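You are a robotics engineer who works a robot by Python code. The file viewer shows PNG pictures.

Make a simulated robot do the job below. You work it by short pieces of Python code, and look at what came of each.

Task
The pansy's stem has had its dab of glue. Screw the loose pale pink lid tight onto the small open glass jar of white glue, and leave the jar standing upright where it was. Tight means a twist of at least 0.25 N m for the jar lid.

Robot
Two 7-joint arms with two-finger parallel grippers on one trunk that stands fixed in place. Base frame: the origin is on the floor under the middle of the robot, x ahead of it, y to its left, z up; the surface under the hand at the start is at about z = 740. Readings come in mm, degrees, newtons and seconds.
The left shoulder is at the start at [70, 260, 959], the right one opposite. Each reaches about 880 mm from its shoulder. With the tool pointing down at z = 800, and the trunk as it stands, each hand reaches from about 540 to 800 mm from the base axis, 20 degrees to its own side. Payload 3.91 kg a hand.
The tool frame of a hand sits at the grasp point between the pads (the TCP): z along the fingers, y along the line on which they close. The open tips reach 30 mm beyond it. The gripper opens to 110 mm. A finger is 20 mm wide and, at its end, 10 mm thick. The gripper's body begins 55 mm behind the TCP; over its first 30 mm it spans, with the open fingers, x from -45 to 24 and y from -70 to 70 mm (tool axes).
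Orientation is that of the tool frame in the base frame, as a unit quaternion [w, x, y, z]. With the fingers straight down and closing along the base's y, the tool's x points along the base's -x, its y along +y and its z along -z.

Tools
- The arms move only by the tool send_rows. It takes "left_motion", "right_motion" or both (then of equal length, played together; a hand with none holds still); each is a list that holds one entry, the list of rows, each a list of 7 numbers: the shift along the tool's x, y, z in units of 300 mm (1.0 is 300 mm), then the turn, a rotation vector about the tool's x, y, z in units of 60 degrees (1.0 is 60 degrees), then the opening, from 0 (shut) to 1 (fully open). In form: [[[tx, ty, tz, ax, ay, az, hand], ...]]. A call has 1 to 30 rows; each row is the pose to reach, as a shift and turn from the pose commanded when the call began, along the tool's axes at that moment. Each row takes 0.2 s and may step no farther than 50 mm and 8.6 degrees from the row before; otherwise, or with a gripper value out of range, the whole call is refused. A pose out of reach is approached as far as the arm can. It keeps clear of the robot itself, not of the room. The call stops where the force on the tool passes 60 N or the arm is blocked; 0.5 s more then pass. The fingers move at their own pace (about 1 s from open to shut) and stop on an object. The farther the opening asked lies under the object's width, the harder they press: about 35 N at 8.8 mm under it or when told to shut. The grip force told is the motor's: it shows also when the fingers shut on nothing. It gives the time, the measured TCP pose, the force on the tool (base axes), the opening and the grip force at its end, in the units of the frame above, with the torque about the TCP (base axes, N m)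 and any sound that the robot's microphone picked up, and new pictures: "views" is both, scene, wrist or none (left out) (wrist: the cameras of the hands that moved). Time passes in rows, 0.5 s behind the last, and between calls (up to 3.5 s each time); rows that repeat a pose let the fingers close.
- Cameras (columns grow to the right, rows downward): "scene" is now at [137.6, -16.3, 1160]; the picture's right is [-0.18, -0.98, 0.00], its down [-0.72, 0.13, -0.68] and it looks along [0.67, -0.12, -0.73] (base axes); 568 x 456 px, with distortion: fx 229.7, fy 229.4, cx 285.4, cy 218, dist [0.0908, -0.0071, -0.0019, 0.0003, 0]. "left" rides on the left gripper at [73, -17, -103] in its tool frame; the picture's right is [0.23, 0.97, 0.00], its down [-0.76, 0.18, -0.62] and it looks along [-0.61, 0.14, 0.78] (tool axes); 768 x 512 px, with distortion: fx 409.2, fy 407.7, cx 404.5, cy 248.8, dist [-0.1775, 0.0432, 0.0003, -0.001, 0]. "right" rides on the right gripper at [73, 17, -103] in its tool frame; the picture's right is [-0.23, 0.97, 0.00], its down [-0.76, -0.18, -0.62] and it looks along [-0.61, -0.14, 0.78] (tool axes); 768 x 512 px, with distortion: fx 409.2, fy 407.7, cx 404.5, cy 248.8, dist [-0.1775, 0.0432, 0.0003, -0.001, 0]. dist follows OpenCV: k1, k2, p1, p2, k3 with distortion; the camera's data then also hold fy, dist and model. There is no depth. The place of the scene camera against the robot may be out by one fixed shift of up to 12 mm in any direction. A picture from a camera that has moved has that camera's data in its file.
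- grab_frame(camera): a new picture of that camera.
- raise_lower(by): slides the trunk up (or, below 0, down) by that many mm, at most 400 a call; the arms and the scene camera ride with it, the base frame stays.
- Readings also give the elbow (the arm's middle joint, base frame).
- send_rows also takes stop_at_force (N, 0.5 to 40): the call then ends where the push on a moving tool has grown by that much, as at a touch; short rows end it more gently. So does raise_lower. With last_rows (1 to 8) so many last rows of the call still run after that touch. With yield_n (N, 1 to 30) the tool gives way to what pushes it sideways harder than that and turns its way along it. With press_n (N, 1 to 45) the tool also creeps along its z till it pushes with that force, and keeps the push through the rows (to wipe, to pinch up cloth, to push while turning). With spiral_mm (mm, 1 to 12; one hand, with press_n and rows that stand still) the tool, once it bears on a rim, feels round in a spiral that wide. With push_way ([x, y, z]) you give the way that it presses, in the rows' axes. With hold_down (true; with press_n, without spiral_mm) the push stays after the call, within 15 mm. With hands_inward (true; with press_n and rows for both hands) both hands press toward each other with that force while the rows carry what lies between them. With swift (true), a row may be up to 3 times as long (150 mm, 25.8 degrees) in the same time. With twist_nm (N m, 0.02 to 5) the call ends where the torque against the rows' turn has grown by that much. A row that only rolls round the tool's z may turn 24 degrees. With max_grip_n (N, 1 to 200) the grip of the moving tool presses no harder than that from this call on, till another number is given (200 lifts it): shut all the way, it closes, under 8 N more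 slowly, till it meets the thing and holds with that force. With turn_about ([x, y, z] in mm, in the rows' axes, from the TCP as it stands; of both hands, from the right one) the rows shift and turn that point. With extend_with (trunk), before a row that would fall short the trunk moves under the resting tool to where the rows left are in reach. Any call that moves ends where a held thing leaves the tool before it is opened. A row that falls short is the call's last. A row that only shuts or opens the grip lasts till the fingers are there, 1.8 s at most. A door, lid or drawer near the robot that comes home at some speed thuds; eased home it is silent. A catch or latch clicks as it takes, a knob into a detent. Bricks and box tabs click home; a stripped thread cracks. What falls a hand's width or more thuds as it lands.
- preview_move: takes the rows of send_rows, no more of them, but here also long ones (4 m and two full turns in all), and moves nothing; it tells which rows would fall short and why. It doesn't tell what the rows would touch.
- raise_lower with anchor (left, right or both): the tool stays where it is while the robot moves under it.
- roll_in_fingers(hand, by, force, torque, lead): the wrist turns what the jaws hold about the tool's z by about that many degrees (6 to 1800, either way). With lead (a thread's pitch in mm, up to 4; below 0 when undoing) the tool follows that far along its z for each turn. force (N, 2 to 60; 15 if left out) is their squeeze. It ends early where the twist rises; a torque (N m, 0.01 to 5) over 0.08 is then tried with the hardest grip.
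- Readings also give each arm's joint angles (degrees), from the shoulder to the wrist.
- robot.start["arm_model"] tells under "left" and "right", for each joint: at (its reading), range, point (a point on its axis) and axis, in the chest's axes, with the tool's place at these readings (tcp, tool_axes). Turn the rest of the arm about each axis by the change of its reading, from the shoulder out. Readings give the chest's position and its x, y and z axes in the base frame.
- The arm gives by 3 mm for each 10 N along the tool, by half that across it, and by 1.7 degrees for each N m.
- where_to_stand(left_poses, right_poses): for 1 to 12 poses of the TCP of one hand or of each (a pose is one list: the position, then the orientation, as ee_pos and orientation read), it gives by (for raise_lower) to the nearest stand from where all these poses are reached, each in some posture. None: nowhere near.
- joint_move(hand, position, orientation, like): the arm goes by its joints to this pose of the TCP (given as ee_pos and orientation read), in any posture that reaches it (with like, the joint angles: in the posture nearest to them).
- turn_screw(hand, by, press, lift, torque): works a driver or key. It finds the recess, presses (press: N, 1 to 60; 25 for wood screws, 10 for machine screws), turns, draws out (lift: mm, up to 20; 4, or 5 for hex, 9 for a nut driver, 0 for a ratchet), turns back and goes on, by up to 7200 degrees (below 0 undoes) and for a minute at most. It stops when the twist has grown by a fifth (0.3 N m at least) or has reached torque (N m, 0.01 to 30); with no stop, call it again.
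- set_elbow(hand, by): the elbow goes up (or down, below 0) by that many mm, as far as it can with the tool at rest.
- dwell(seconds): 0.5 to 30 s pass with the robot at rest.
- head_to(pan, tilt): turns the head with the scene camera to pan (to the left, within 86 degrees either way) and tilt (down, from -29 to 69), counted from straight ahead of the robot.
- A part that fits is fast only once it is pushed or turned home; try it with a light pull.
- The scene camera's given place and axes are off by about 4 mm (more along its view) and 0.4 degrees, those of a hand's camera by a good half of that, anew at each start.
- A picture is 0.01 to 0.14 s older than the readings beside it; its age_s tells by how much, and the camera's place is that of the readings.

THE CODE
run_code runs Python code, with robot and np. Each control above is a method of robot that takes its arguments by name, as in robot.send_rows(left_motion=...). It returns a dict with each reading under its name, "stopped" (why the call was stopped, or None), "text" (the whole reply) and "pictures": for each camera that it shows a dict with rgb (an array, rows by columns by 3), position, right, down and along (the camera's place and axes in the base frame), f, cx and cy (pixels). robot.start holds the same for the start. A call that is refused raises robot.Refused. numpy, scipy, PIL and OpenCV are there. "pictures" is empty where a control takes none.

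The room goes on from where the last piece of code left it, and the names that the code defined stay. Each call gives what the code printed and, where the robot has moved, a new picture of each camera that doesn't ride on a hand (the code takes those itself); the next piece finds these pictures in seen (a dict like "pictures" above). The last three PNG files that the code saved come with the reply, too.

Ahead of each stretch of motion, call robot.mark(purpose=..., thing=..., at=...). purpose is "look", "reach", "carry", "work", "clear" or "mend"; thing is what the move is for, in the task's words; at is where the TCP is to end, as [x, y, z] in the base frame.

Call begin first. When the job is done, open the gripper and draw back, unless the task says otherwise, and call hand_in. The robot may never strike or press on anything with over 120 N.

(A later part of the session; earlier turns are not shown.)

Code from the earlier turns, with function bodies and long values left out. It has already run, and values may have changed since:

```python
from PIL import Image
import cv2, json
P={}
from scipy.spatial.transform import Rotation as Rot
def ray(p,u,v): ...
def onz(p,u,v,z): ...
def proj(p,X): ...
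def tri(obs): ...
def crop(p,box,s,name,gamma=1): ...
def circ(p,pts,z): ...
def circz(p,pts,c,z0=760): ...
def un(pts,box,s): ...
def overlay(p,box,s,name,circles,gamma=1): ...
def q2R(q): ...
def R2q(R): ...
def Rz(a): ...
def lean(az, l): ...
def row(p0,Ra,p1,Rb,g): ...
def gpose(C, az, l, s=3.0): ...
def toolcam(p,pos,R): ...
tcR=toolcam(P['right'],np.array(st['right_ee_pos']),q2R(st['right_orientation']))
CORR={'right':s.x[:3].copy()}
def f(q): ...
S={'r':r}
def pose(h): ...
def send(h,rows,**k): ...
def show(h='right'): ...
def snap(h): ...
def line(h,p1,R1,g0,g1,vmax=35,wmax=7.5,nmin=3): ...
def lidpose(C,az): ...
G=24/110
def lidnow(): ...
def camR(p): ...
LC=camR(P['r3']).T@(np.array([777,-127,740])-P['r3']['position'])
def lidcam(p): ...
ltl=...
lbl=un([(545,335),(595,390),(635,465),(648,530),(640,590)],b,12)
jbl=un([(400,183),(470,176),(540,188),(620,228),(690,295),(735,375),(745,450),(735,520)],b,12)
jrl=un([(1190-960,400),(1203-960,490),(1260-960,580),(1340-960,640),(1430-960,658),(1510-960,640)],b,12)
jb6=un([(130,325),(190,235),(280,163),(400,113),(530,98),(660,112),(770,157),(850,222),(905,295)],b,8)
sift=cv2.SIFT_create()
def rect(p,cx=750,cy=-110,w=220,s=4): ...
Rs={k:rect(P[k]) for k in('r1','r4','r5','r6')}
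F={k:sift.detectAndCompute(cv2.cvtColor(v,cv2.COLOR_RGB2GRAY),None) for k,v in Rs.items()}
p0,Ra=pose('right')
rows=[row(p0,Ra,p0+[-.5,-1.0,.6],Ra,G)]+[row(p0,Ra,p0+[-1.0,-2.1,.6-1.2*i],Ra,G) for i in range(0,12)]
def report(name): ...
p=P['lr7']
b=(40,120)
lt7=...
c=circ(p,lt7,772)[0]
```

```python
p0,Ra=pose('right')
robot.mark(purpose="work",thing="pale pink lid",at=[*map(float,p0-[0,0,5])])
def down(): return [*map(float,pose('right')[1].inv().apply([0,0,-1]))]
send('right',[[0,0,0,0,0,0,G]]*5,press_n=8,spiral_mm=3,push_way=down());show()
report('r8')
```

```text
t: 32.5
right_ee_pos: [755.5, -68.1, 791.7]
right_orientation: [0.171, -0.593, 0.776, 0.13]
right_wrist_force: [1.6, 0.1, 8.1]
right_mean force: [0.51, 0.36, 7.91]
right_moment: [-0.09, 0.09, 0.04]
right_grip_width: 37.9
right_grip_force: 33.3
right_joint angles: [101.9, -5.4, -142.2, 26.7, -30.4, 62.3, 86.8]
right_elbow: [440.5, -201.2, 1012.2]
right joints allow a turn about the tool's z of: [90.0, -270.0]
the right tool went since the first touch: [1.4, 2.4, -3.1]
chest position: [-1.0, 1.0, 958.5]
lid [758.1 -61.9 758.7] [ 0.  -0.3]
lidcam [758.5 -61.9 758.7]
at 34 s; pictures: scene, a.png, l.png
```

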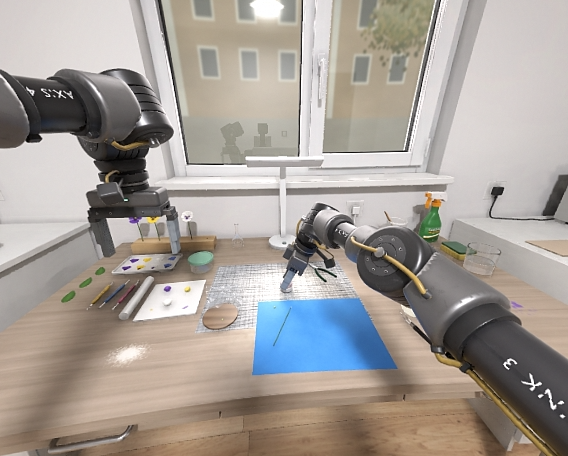

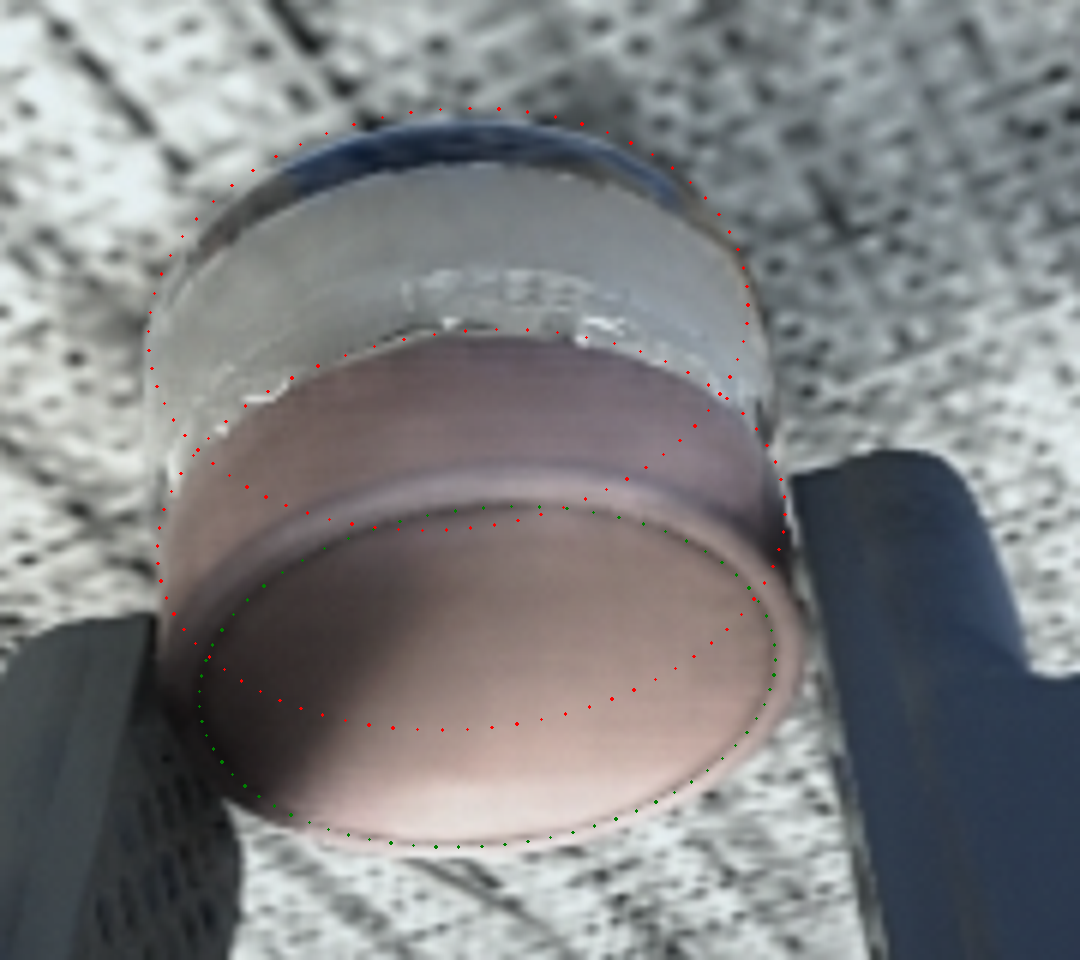

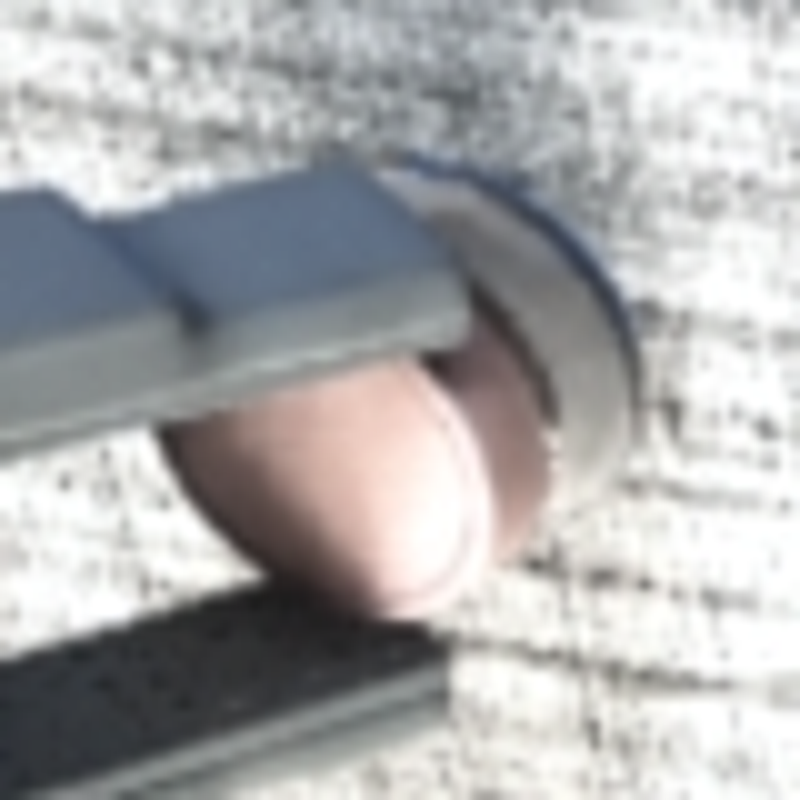

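```python
LT2=tcR['position']+CORR['right']+camR(tcR)@LC;print(LT2);LT=LT2.copy();LT[1]=0
def aznow():
    y=pose('right')[1].apply([0,1,0]);return np.degrees(np.arctan2(y[1],y[0]))-90
def turnrows(deg,g,step=7,ease=True):
    d=np.array(down());n=int(np.ceil(abs(deg)/step))+(1 if ease else 0)
    w=np.ones(n)
    if ease: w[0]=w[-1]=.5
    a=np.cumsum(w)/w.sum()*deg
    return [[0,0,0,*map(float,d*x/60),g] for x in a]
def axial():
    p,R=pose('right');r=S['r'];F=np.array(r['right_wrist_force']);M=np.array(r['right_moment'])
    return (M+np.cross(-R.apply(LT)/1000,F)).round(3)
rows=turnrows(98,G)
print(robot.preview_move(right_motion=[rows],turn_about=[*map(float,LT)])['text'])
robot.mark(purpose="work",thing="pale pink lid",at=[*map(float,lidpose(lidnow()[0],-23)[0])])
send('right',rows,press_n=12,push_way=down(),turn_about=[*map(float,LT)],twist_nm=0.3);show()
print(aznow(),axial());report('r9')
```

```text
[ 7.13972446 -0.15936415 33.82314106]
every row is in reach
t: 41.6
right_ee_pos: [749.8, -56.3, 790.9]
right_orientation: [0.215, 0.193, 0.956, -0.042]
right_wrist_force: [0.7, -0.5, 3.2]
right_moment: [0.08, 0.12, 0.0]
right_grip_width: 37.9
right_grip_force: 33.6
right_joint angles: [100.6, -22.6, -145.8, 17.8, -65.4, 35.9, 164.5]
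right_elbow: [412.7, -102.1, 995.8]
right hand out of reach, approached as far as the arm can: row 15 (row 15: joint 3, 7 at its end (1 is at the shoulder); short by 0.0 mm and 0.0 degrees)
right joints allow a turn about the tool's z of: [0.0, 0.0]
chest position: [-1.2, 1.1, 958.5]
-22.792653963053056 [0.106 0.167 0.002]
lid [757.2 -59.3 757.3] [-0.8  0. ]
lidcam [754.2 -60.7 758.6]
at 43 s; pictures: scene, a.png, l.png
```

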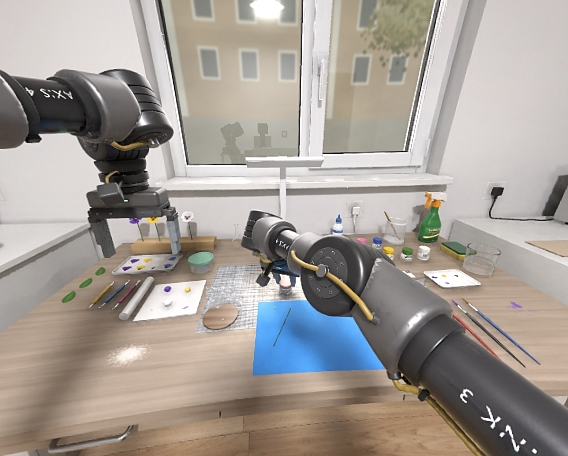

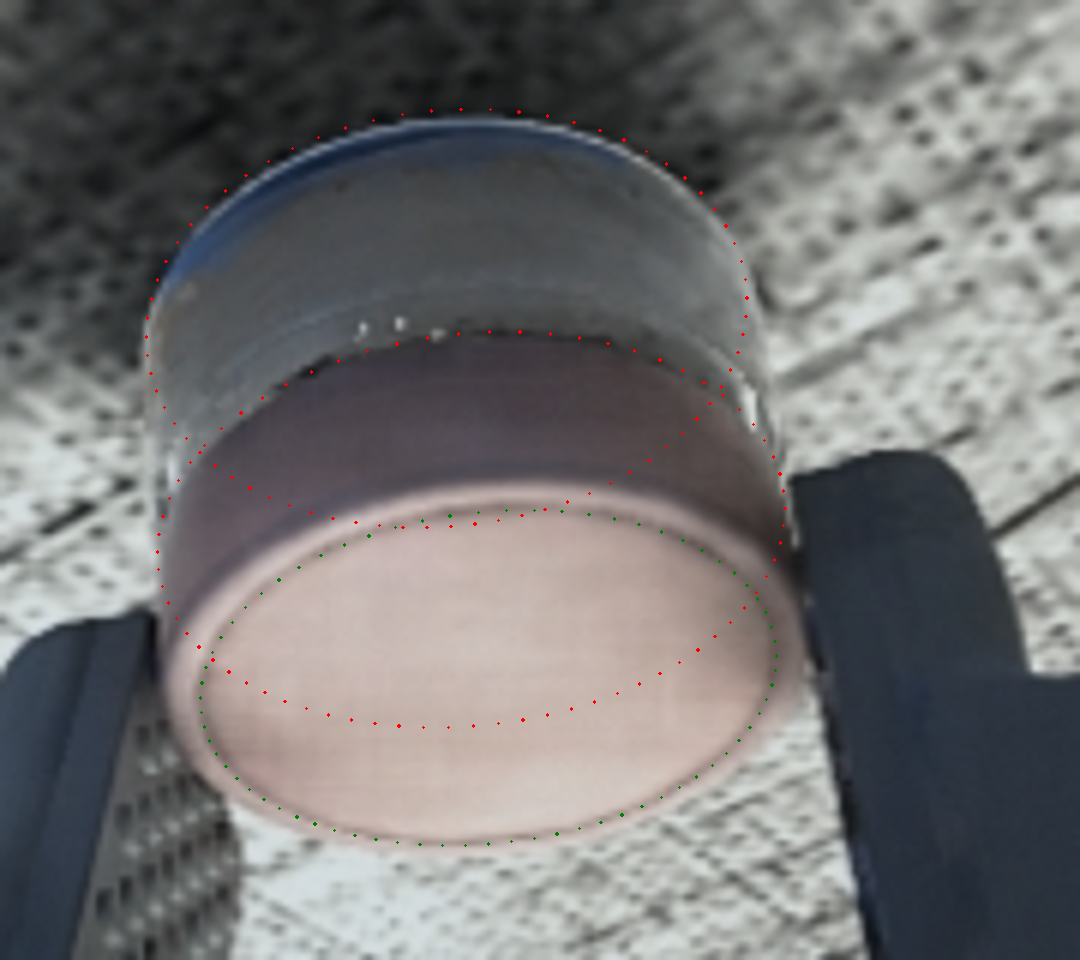

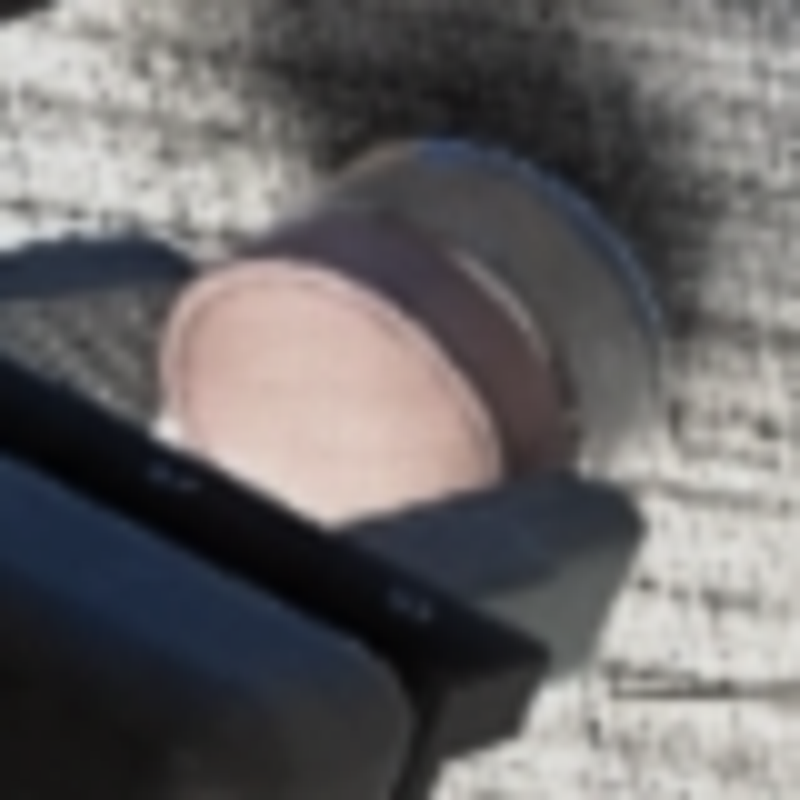

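```python
def swing(C,az1,g1,pre=2,step=8):
    p0,Ra=pose('right');c0=lidnow()[0];az0=aznow();E=Ra*lidpose(c0,az0)[1].inv()
    n=int(np.ceil(abs(az1-az0)/step))+1;w=np.ones(n);w[0]=w[-1]=.5;es=np.cumsum(w)/w.sum()
    rows=[[0,0,0,0,0,0,g1]]*pre
    for e in es:
        R=Rot.from_rotvec((1-e)*E.as_rotvec())*lidpose(c0,az0+e*(az1-az0))[1]
        rows.append(row(p0,Ra,c0+e*(np.array(C)-c0)-R.apply(LT),R,g1))
    return rows
C=np.array([756.3,-59.8,758.5])
robot.mark(purpose="work",thing="pale pink lid",at=[*map(float,lidpose(C,77)[0])])
send('right',swing(C,77,54/110,pre=1));show();print(aznow(),axial());report('r10')
```

```text
t: 47.5
right_ee_pos: [755.7, -66.3, 786.2]
right_orientation: [0.163, -0.607, 0.766, 0.135]
right_wrist_force: [0.0, -0.1, -0.1]
right_moment: [0.0, 0.0, 0.01]
right_grip_width: 53.7
right_grip_force: 0.0
right_joint angles: [100.2, -6.7, -144.9, 22.7, -28.2, 66.4, 86.5]
right_elbow: [441.9, -197.7, 1002.2]
right joints allow a turn about the tool's z of: [90.0, -260.0]
chest position: [0.5, 0.0, 959.5]
76.89947214087158 [ 0.004 -0.     0.01 ]
lid [757.1 -58.9 752.5] [ 0.7 -0.1]
lidcam [758.  -60.1 753.5]
at 47 s; pictures: scene, a.png, l.png
```

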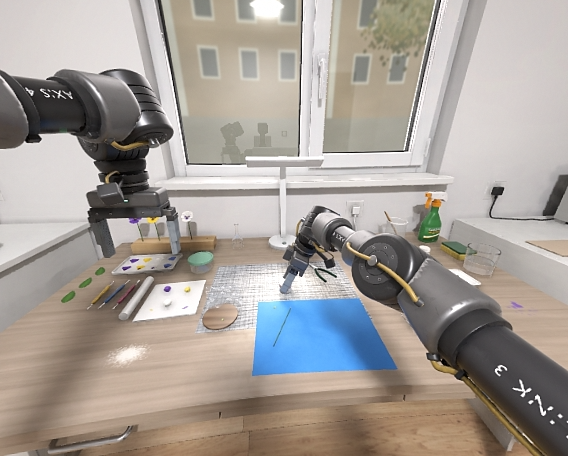

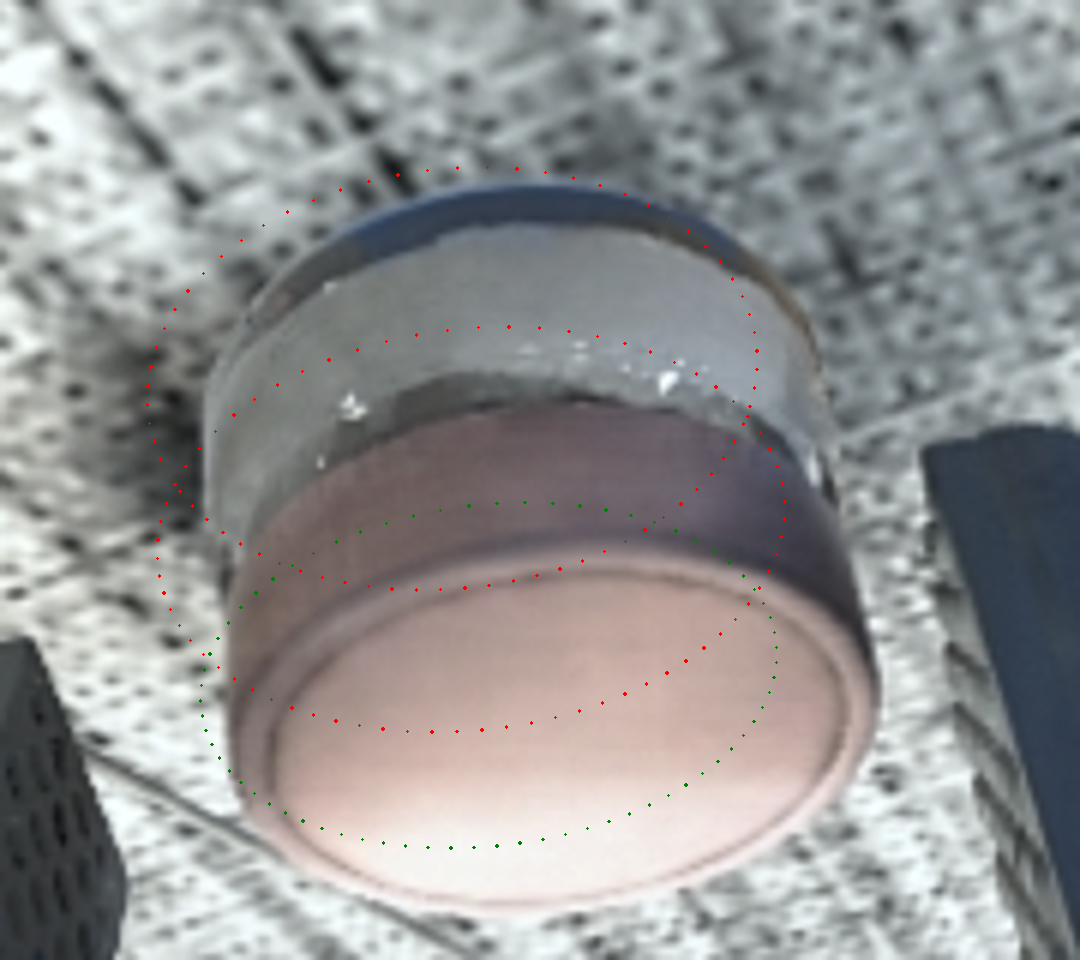

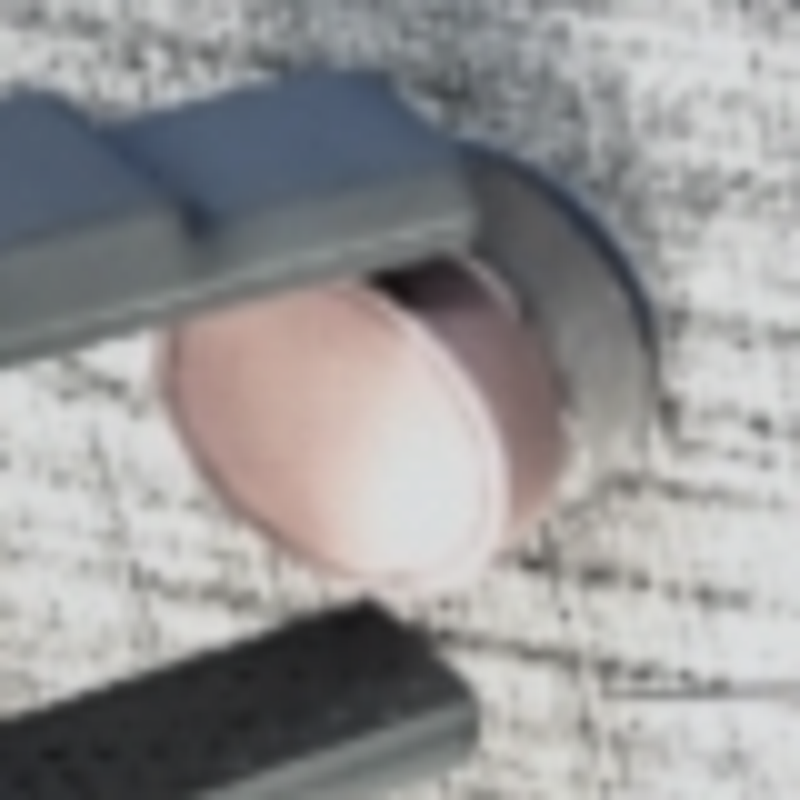

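```python
from scipy.ndimage import map_coordinates,gaussian_filter
from scipy.optimize import minimize
def ring(p,im,x,y,z,r,a):
    U=proj(p,np.c_[x+r*np.cos(a),y+r*np.sin(a),z+0*a]);return map_coordinates(im,[U[:,1],U[:,0]],order=3,prefilter=False)
def groove(p,guess):
    im=np.log(p['rgb'].astype(float).mean(2)+10);a=np.linspace(0,2*np.pi,180,endpoint=False)
    def f(q):
        m=ring(p,im,*q,17,a);return -np.mean(np.clip(np.minimum(ring(p,im,*q,17.9,a),ring(p,im,*q,16.1,a))-m,-.02,.12))
    g=np.array(guess,float);best=min(([g[0]+dx,g[1]+dy,g[2]] for dx in np.arange(-6,6.1,.5) for dy in np.arange(-6,6.1,.5)),key=f)
    d=(np.array(best)-p['position']);d/=np.linalg.norm(d)
    s=minimize(f,best,method='Nelder-Mead',options=dict(initial_simplex=np.array(best)+np.array([[0,0,0],[.3,0,0],[0,.3,0],1.5*d]),xatol=.01,fatol=1e-6))
    return s.x,-s.fun
for k,g in (('r3',[777,-127,751]),('r8',[758,-62,769.5]),('r9',[754,-61,769.5]),('r10',[755,-60,769])):
    x,sc=groove(P[k],g);print(k,x.round(2),round(sc,3),'cam',(camR(P[k]).T@(x-P[k]['position'])).round(2))
p=P['r10'];b=(320,75)
jb10=un([(212,370),(260,295),(340,232),(440,193),(540,181),(640,195),(730,237),(795,300)],b,6)
print(circ(p,jb10,740),circ(p,jb10,741))
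overlay(p,(320,75,500,235),6,'a.png',[(*x,17,'green'),(*x[:2],x[2]-10.8,19.2,'red'),(*x[:2],741,19.5,'red')])
```

```text
r3 [ 778.15 -125.99  749.59] 0.07 cam [ -1.38 -21.22 145.99]
r8 [759.44 -60.01 767.87] 0.084 cam [ -1.35 -21.31 146.77]
r9 [754.81 -60.89 768.78] 0.092 cam [ -0.99 -21.09 145.05]
r10 [756.05 -55.96 767.14] 0.085 cam [  2.62 -17.39 145.52]
(array([755.7, -56.1,  19.7]), np.float64(0.11)) (array([755.4, -57.2,  19.6]), np.float64(0.11))
at 47 s; pictures: a.png
```

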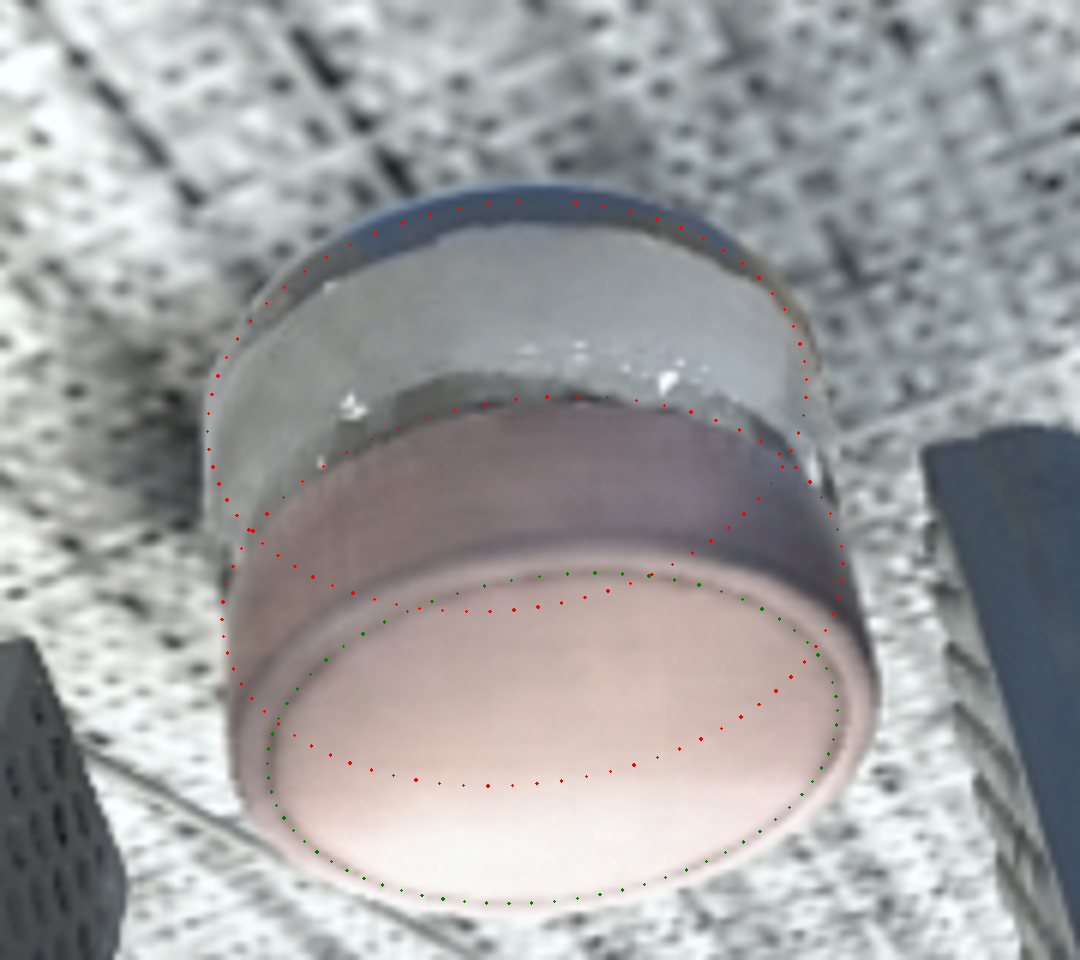

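```python
def regrip(target,name,g0=54/110):
    p0,Ra=pose('right');d=np.array(target)-lidcam(P[name]);c=lidnow()[0];p1,R1=lidpose(c+d,aznow())
    rows=[row(p0,Ra,(p0+p1)/2,R1,g0),row(p0,Ra,p1,R1,48/110),row(p0,Ra,p1,R1,42/110),row(p0,Ra,p1,R1,G),row(p0,Ra,p1,R1,G)]
    send('right',rows)
regrip([755.4,-57.4,757.5],'r10');show();report('r11')
```

```text
t: 49.2
right_ee_pos: [752.5, -65.1, 790.8]
right_orientation: [0.166, -0.607, 0.766, 0.131]
right_wrist_force: [-0.2, 1.0, 0.6]
right_mean force: [-0.17, 0.17, 0.26]
right_moment: [0.0, -0.03, 0.0]
right_grip_width: 37.6
right_grip_force: 35.5
right_joint angles: [101.8, -6.0, -142.6, 26.1, -30.8, 63.6, 84.8]
right_elbow: [440.4, -201.8, 1013.1]
right joints allow a turn about the tool's z of: [90.0, -260.0]
chest position: [0.5, 0.0, 959.5]
lid [754.2 -57.8 757.1] [0.1 0.1]
lidcam [756.1 -58.2 758. ]
at 49 s; pictures: scene, a.png, l.png
```

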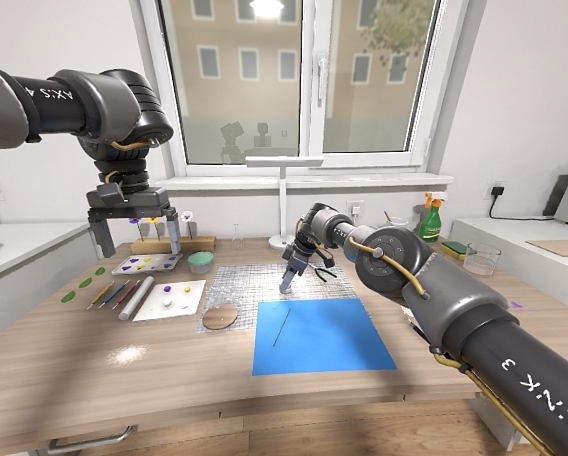

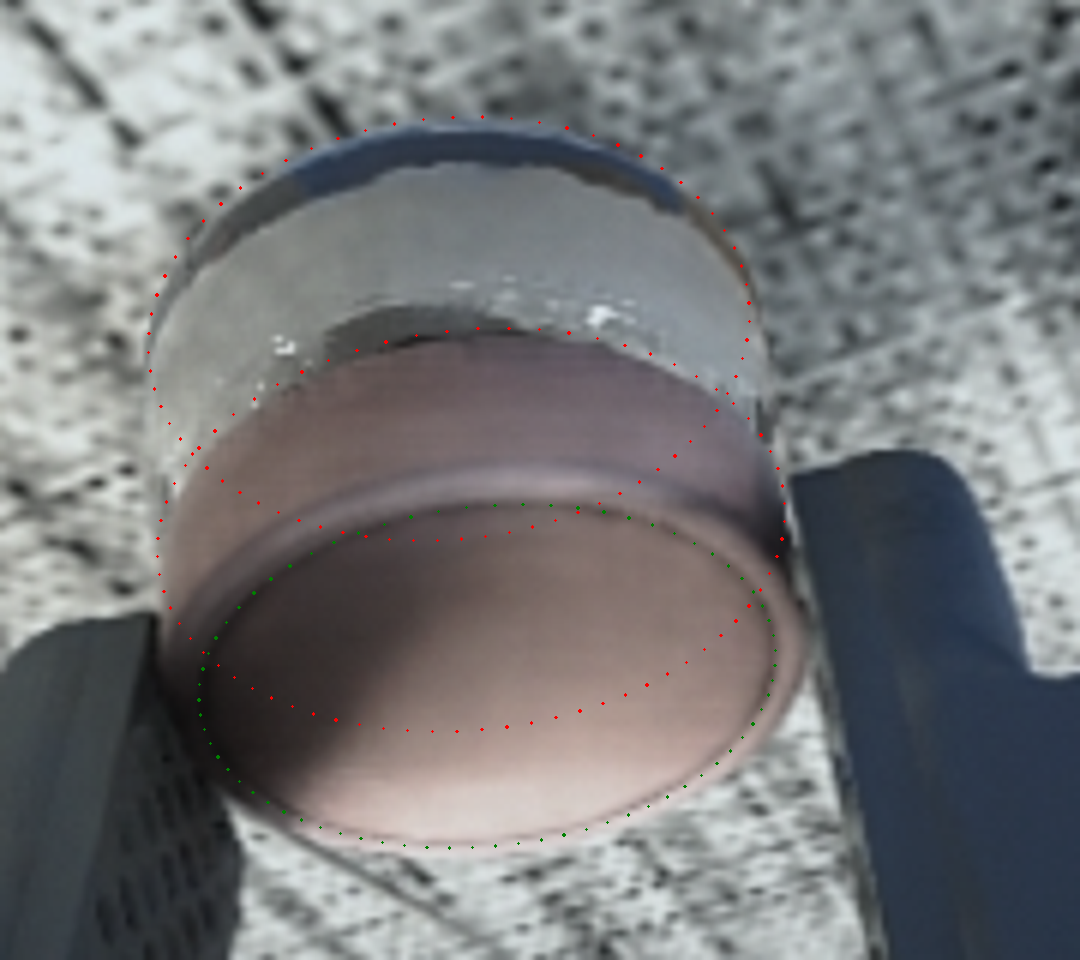

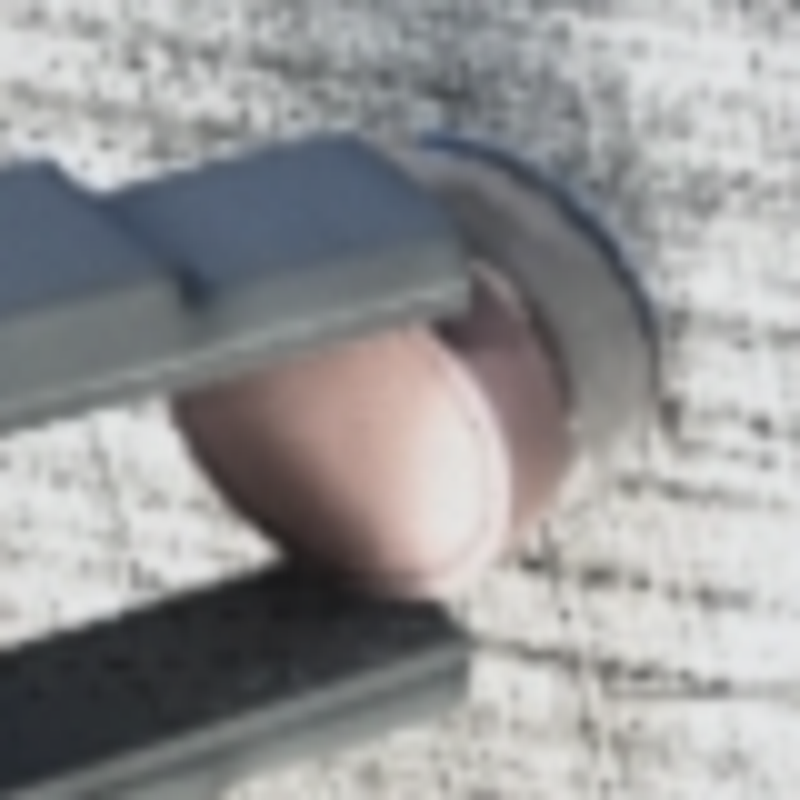

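```python
def stroke(deg,press,twist,shift=(0,0,0),step=7):
    rows=turnrows(deg,G,step);Ra=pose('right')[1];sh=Ra.inv().apply(shift)/300
    for rw in rows: rw[:3]=[*map(float,sh*np.linalg.norm(rw[3:6])*60/abs(deg))]
    robot.mark(purpose="work",thing="pale pink lid",at=[*map(float,lidpose(lidnow()[0],aznow()-deg)[0])])
    send('right',rows,press_n=press,push_way=down(),turn_about=[*map(float,LT)],twist_nm=twist);show();print(aznow(),axial())
stroke(90,12,0.3,(1.5,-2,0));report('r12')
```

```text
t: 52.5
right_ee_pos: [747.8, -57.9, 791.1]
right_orientation: [0.213, 0.112, 0.97, -0.022]
right_wrist_force: [-1.5, 0.2, 4.5]
right_moment: [-0.02, -0.11, 0.03]
right_grip_width: 37.6
right_grip_force: 35.1
right_joint angles: [100.8, -15.9, -118.1, 21.3, -72.0, 13.4, 144.8]
right_elbow: [421.1, -131.9, 1015.3]
right joints allow a turn about the tool's z of: [30.0, -340.0]
chest position: [-1.3, 1.0, 959.8]
-13.109589916675944 [-0.02  -0.127  0.031]
lid [755.3 -59.5 757.4] [-0.3 -0.4]
lidcam [753.7 -61.6 757.8]
at 54 s; pictures: scene, a.png, l.png
```

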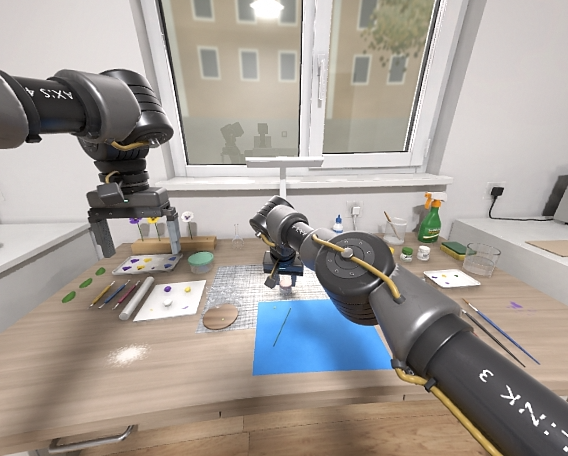

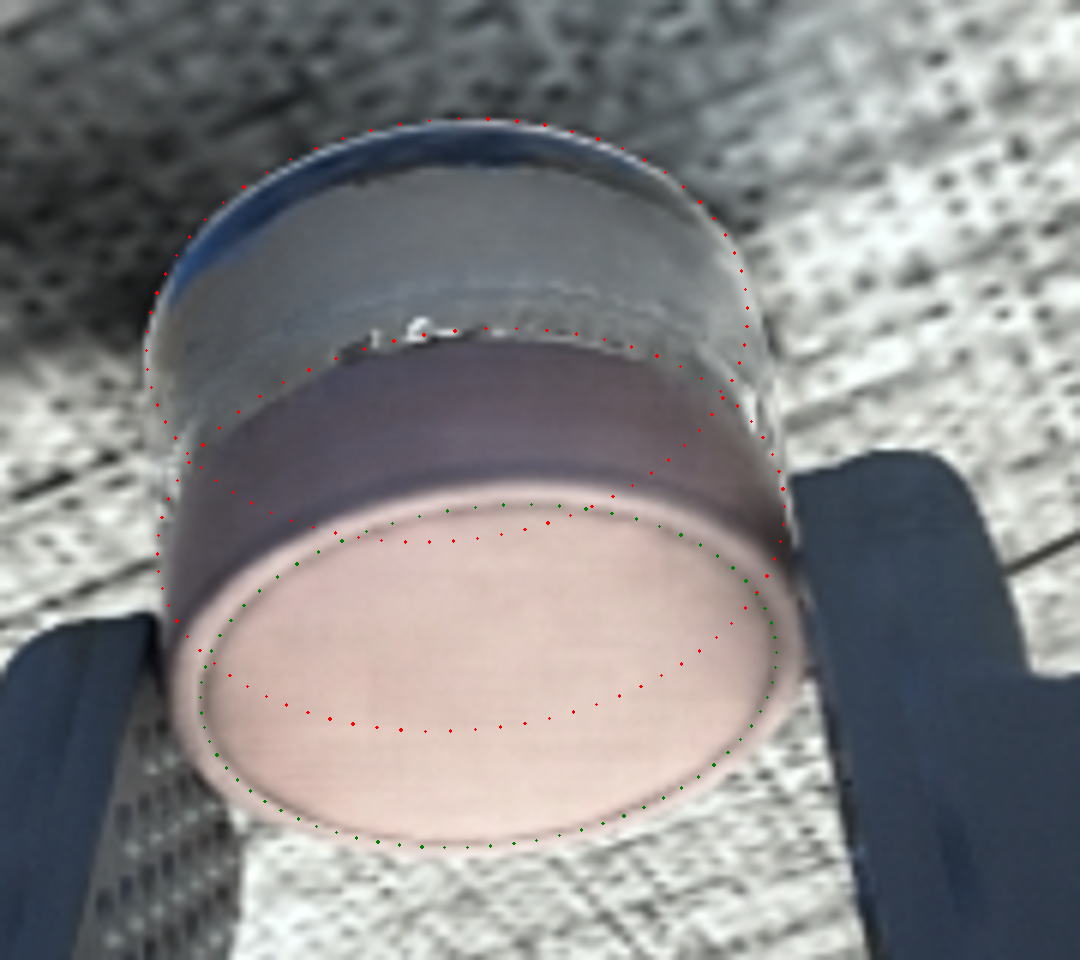

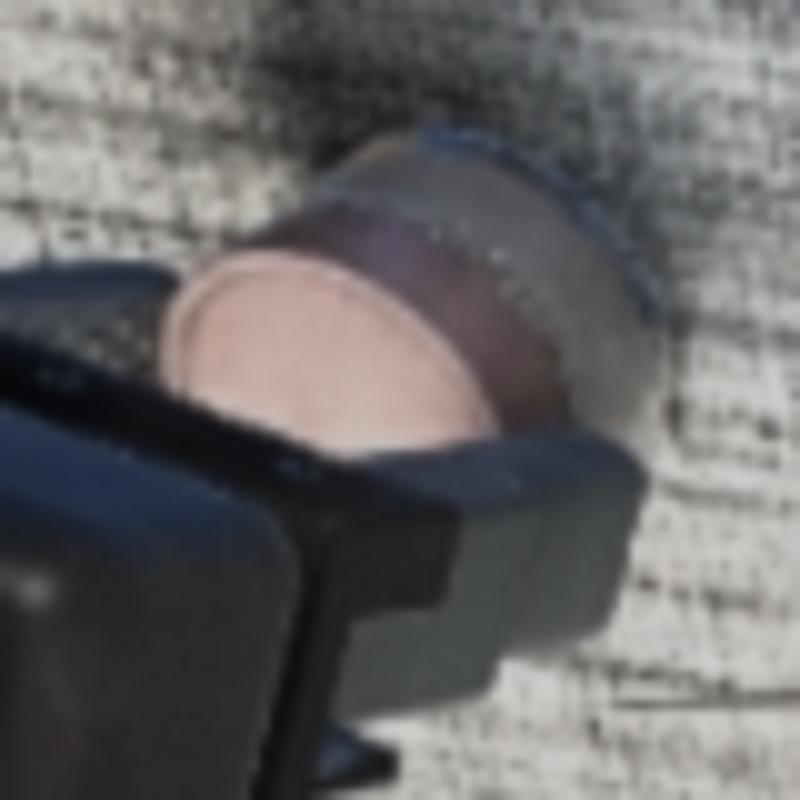

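```python
def avg(h,n=6):
    p=snap(h);p['rgb']=np.mean([p['rgb']]+[robot.grab_frame(camera=h)['pictures'][h]['rgb'] for _ in range(n-1)],0).astype(np.uint8);return p
P['r12']=avg('right')
def enh(p,box=(338,88,458,168),s=6):
    a=np.array(Image.fromarray(p['rgb']).crop(box).resize(((box[2]-box[0])*s,(box[3]-box[1])*s),Image.LANCZOS)).astype(float)
    m=np.median(a[110:220,250:450]);return np.clip((a-m)*2.6*120/m+128,0,255).astype(np.uint8)
Image.fromarray(np.vstack([np.hstack([enh(P[a]),enh(P[b])]) for a,b in(('r8','r9'),('r11','r12'))])).save('a.png')
Image.fromarray(np.vstack([np.hstack([enh(P[a],(338,78,458,158)),enh(P[b],(338,78,458,158))]) for a,b in(('r5','r6'),('r7','r8'))])).save('b.png')
```

```text
at 59 s; pictures: a.png, b.png
```

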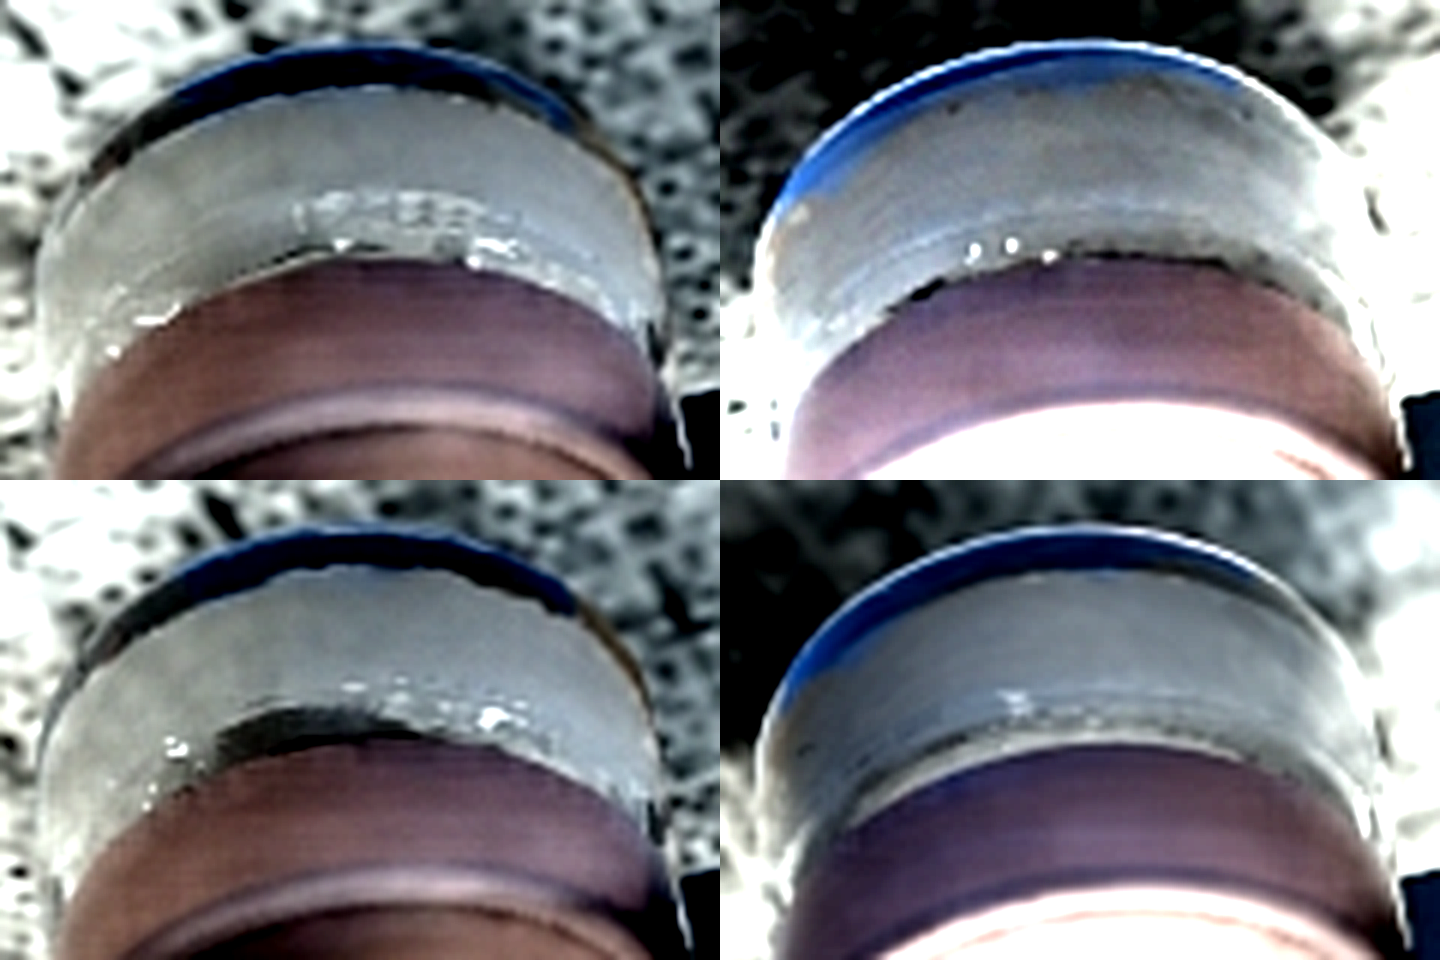

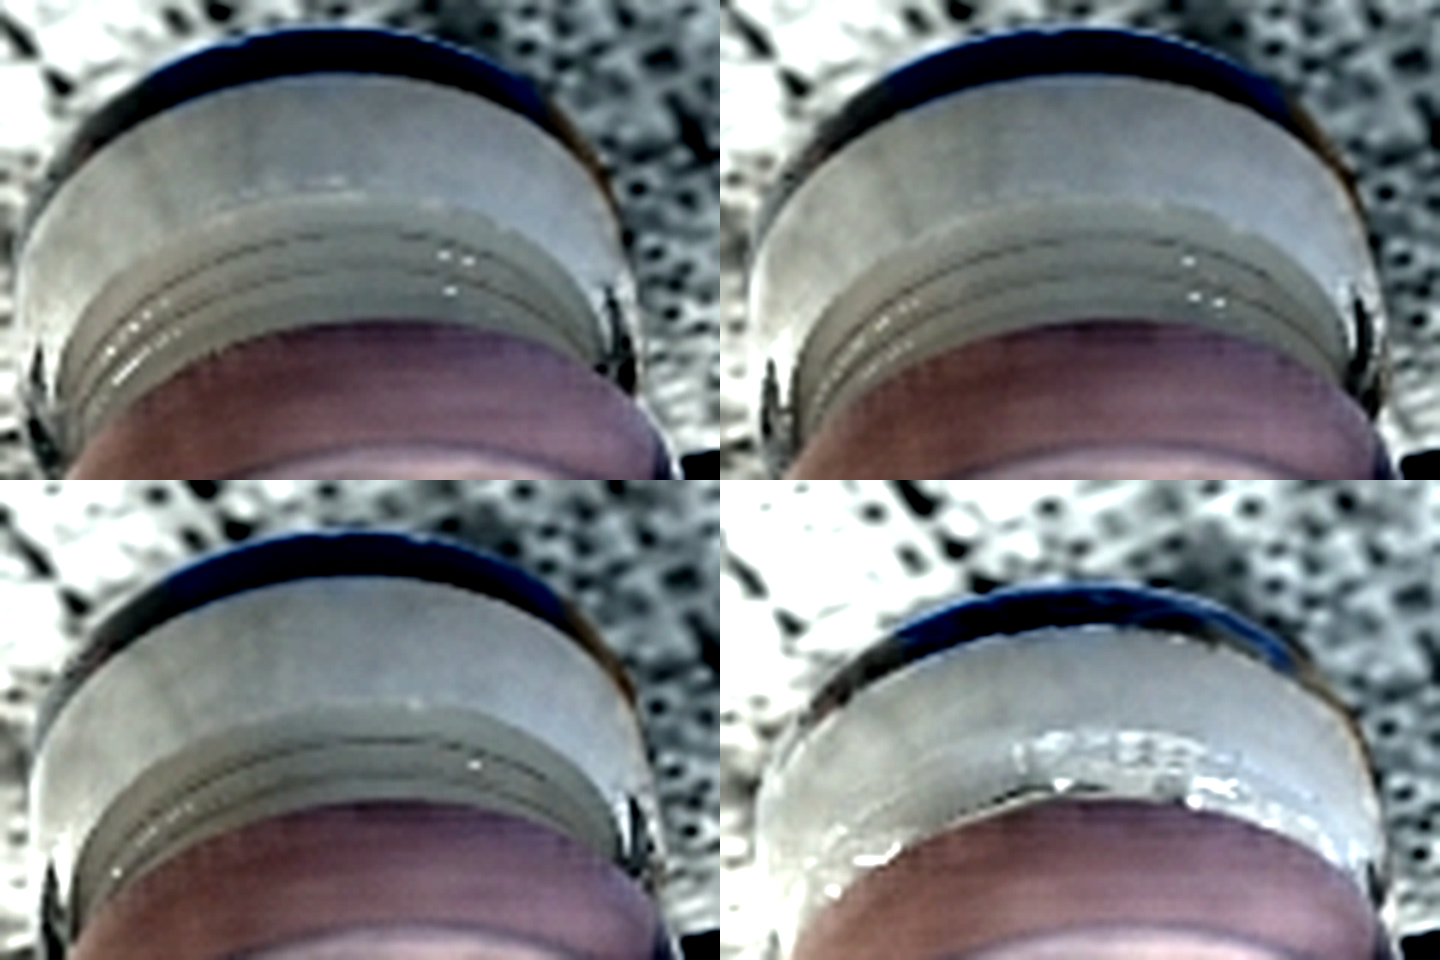

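```python
for i in range(3):
    S['r']=robot.dwell(seconds=0.5);print({k:v for k,v in S['r'].items() if k.startswith('right') and ('force' in k or 'mom' in k or 'pos' in k)})
print(S['r']['text'])
ims=[enh(snap('right')) for i in range(4)]
Image.fromarray(np.vstack([np.hstack(ims[:2]),np.hstack(ims[2:])])).save('a.png')
```

```text
{'right_ee_pos': [746.2, -58.0, 789.8], 'right_wrist_force': [-0.3, 0.7, 5.4], 'right_mean force': [0.25, 0.71, 13.92], 'right_moment': [-0.02, -0.13, 0.02], 'right_grip_force': 34.9}
{'right_ee_pos': [746.1, -58.0, 789.5], 'right_wrist_force': [-0.8, -0.1, 10.9], 'right_mean force': [0.7, 1.12, 13.72], 'right_moment': [-0.04, -0.45, 0.05], 'right_grip_force': 35.2}
{'right_ee_pos': [746.7, -58.1, 789.8], 'right_wrist_force': [-0.8, 1.0, 27.1], 'right_mean force': [0.27, 0.95, 13.74], 'right_moment': [-0.02, -0.14, 0.02], 'right_grip_force': 34.8}
t: 65.0
left_ee_pos: [603.9, 241.9, 999.3]
left_orientation: [0.0, 0.0, 1.0, 0.0]
left_wrist_force: [0.6, 0.0, -0.5]
left_mean force: [0.34, -0.31, 0.58]
left_moment: [0.02, -0.05, 0.06]
left_grip_width: 110.0
left_grip_force: 0.1
left_joint angles: [135.1, 5.3, -143.0, 56.9, -83.8, 61.3, 122.4]
left_elbow: [352.5, 276.7, 1209.7]
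right_ee_pos: [746.7, -58.1, 789.8]
right_orientation: [0.213, 0.11, 0.971, -0.021]
right_wrist_force: [-0.8, 1.0, 27.1]
right_mean force: [0.27, 0.95, 13.74]
right_moment: [-0.02, -0.14, 0.02]
right_grip_width: 37.6
right_grip_force: 34.8
right_joint angles: [100.8, -15.9, -118.2, 21.3, -71.9, 13.5, 144.7]
right_elbow: [421.1, -131.9, 1015.3]
trunk travel left (down, up): [-469.0, 471.0]
chest position: [-1.5, 1.0, 959.8]
chest axes: [[1.0, 0.0, 0.0016], [0.0, 1.0, -0.0003], [-0.0016, 0.0003, 1.0]]
head pan, tilt: [-5.0, 20.0]
at 66 s; pictures: scene, a.png
```

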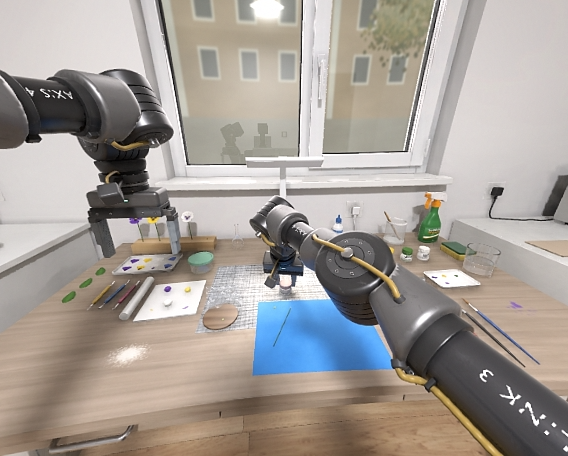

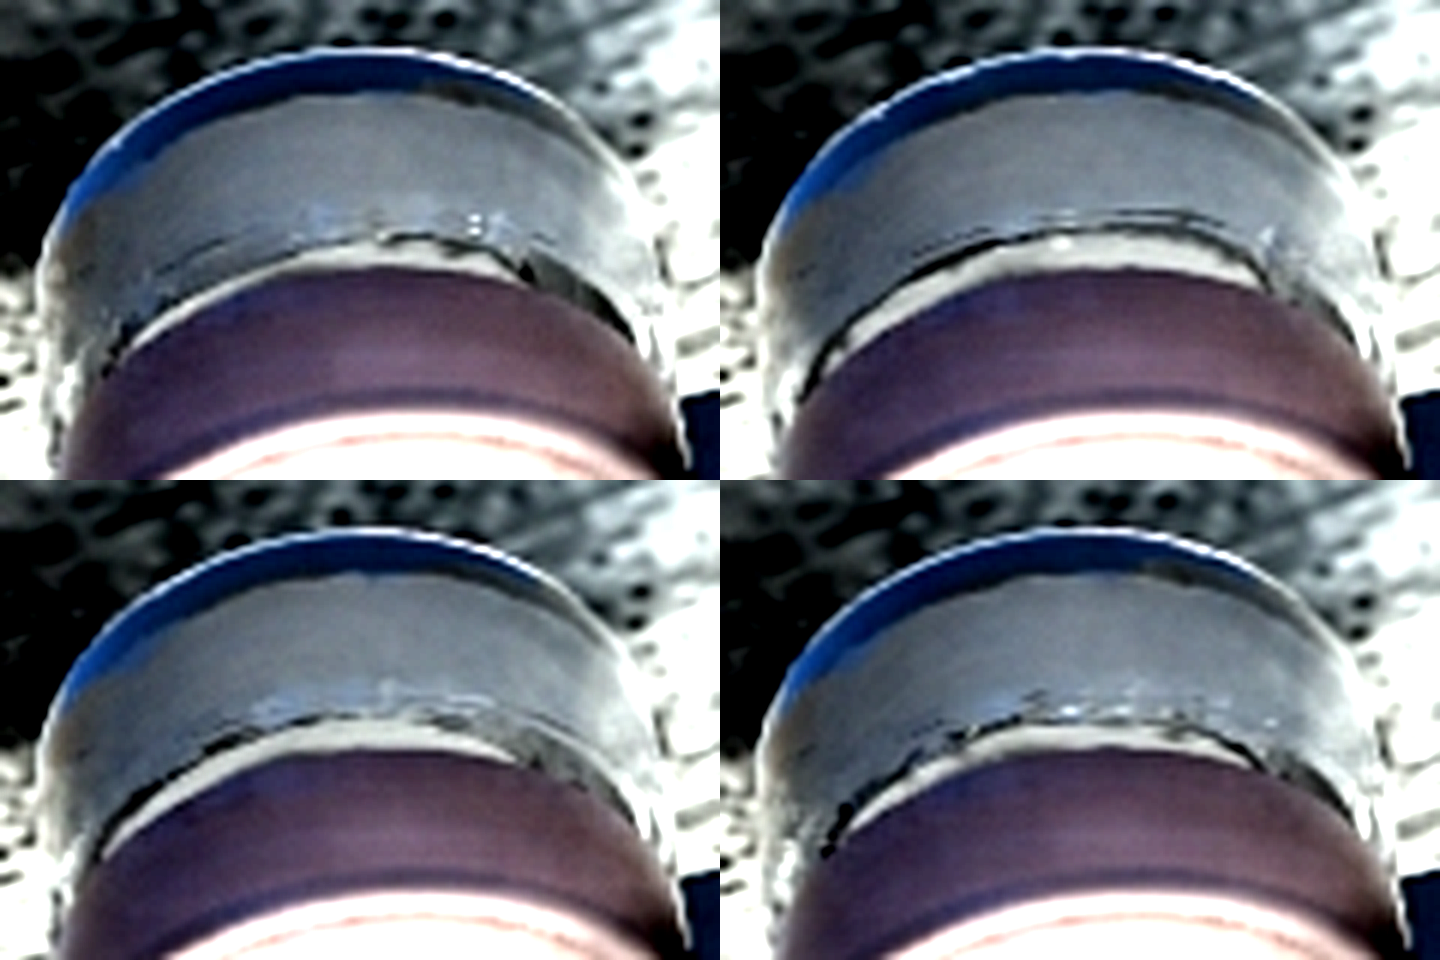

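```python
p0,Ra=pose('right')
robot.mark(purpose="work",thing="pale pink lid",at=[*map(float,p0+[0,0,3])])
send('right',[row(p0,Ra,p0+[0,0,z],Ra,G) for z in(2,5,7.5,7.5,7.5)]);show();report('r13')
```

```text
t: 67.8
right_ee_pos: [747.6, -59.2, 792.6]
right_orientation: [0.209, 0.111, 0.971, -0.021]
right_wrist_force: [0.0, -1.1, -0.8]
right_mean force: [-0.11, -0.4, -0.41]
right_moment: [-0.02, -0.01, -0.02]
right_grip_width: 37.6
right_grip_force: 34.6
right_joint angles: [101.1, -16.0, -118.4, 20.9, -72.4, 14.2, 144.4]
right_elbow: [423.7, -128.2, 1014.4]
right joints allow a turn about the tool's z of: [30.0, -340.0]
chest position: [-0.3, 0.5, 959.4]
lid [754.8 -60.7 758.8] [ 0.2 -0.5]
lidcam [753.4 -61.9 760.7]
at 68 s; pictures: scene, a.png, l.png
```

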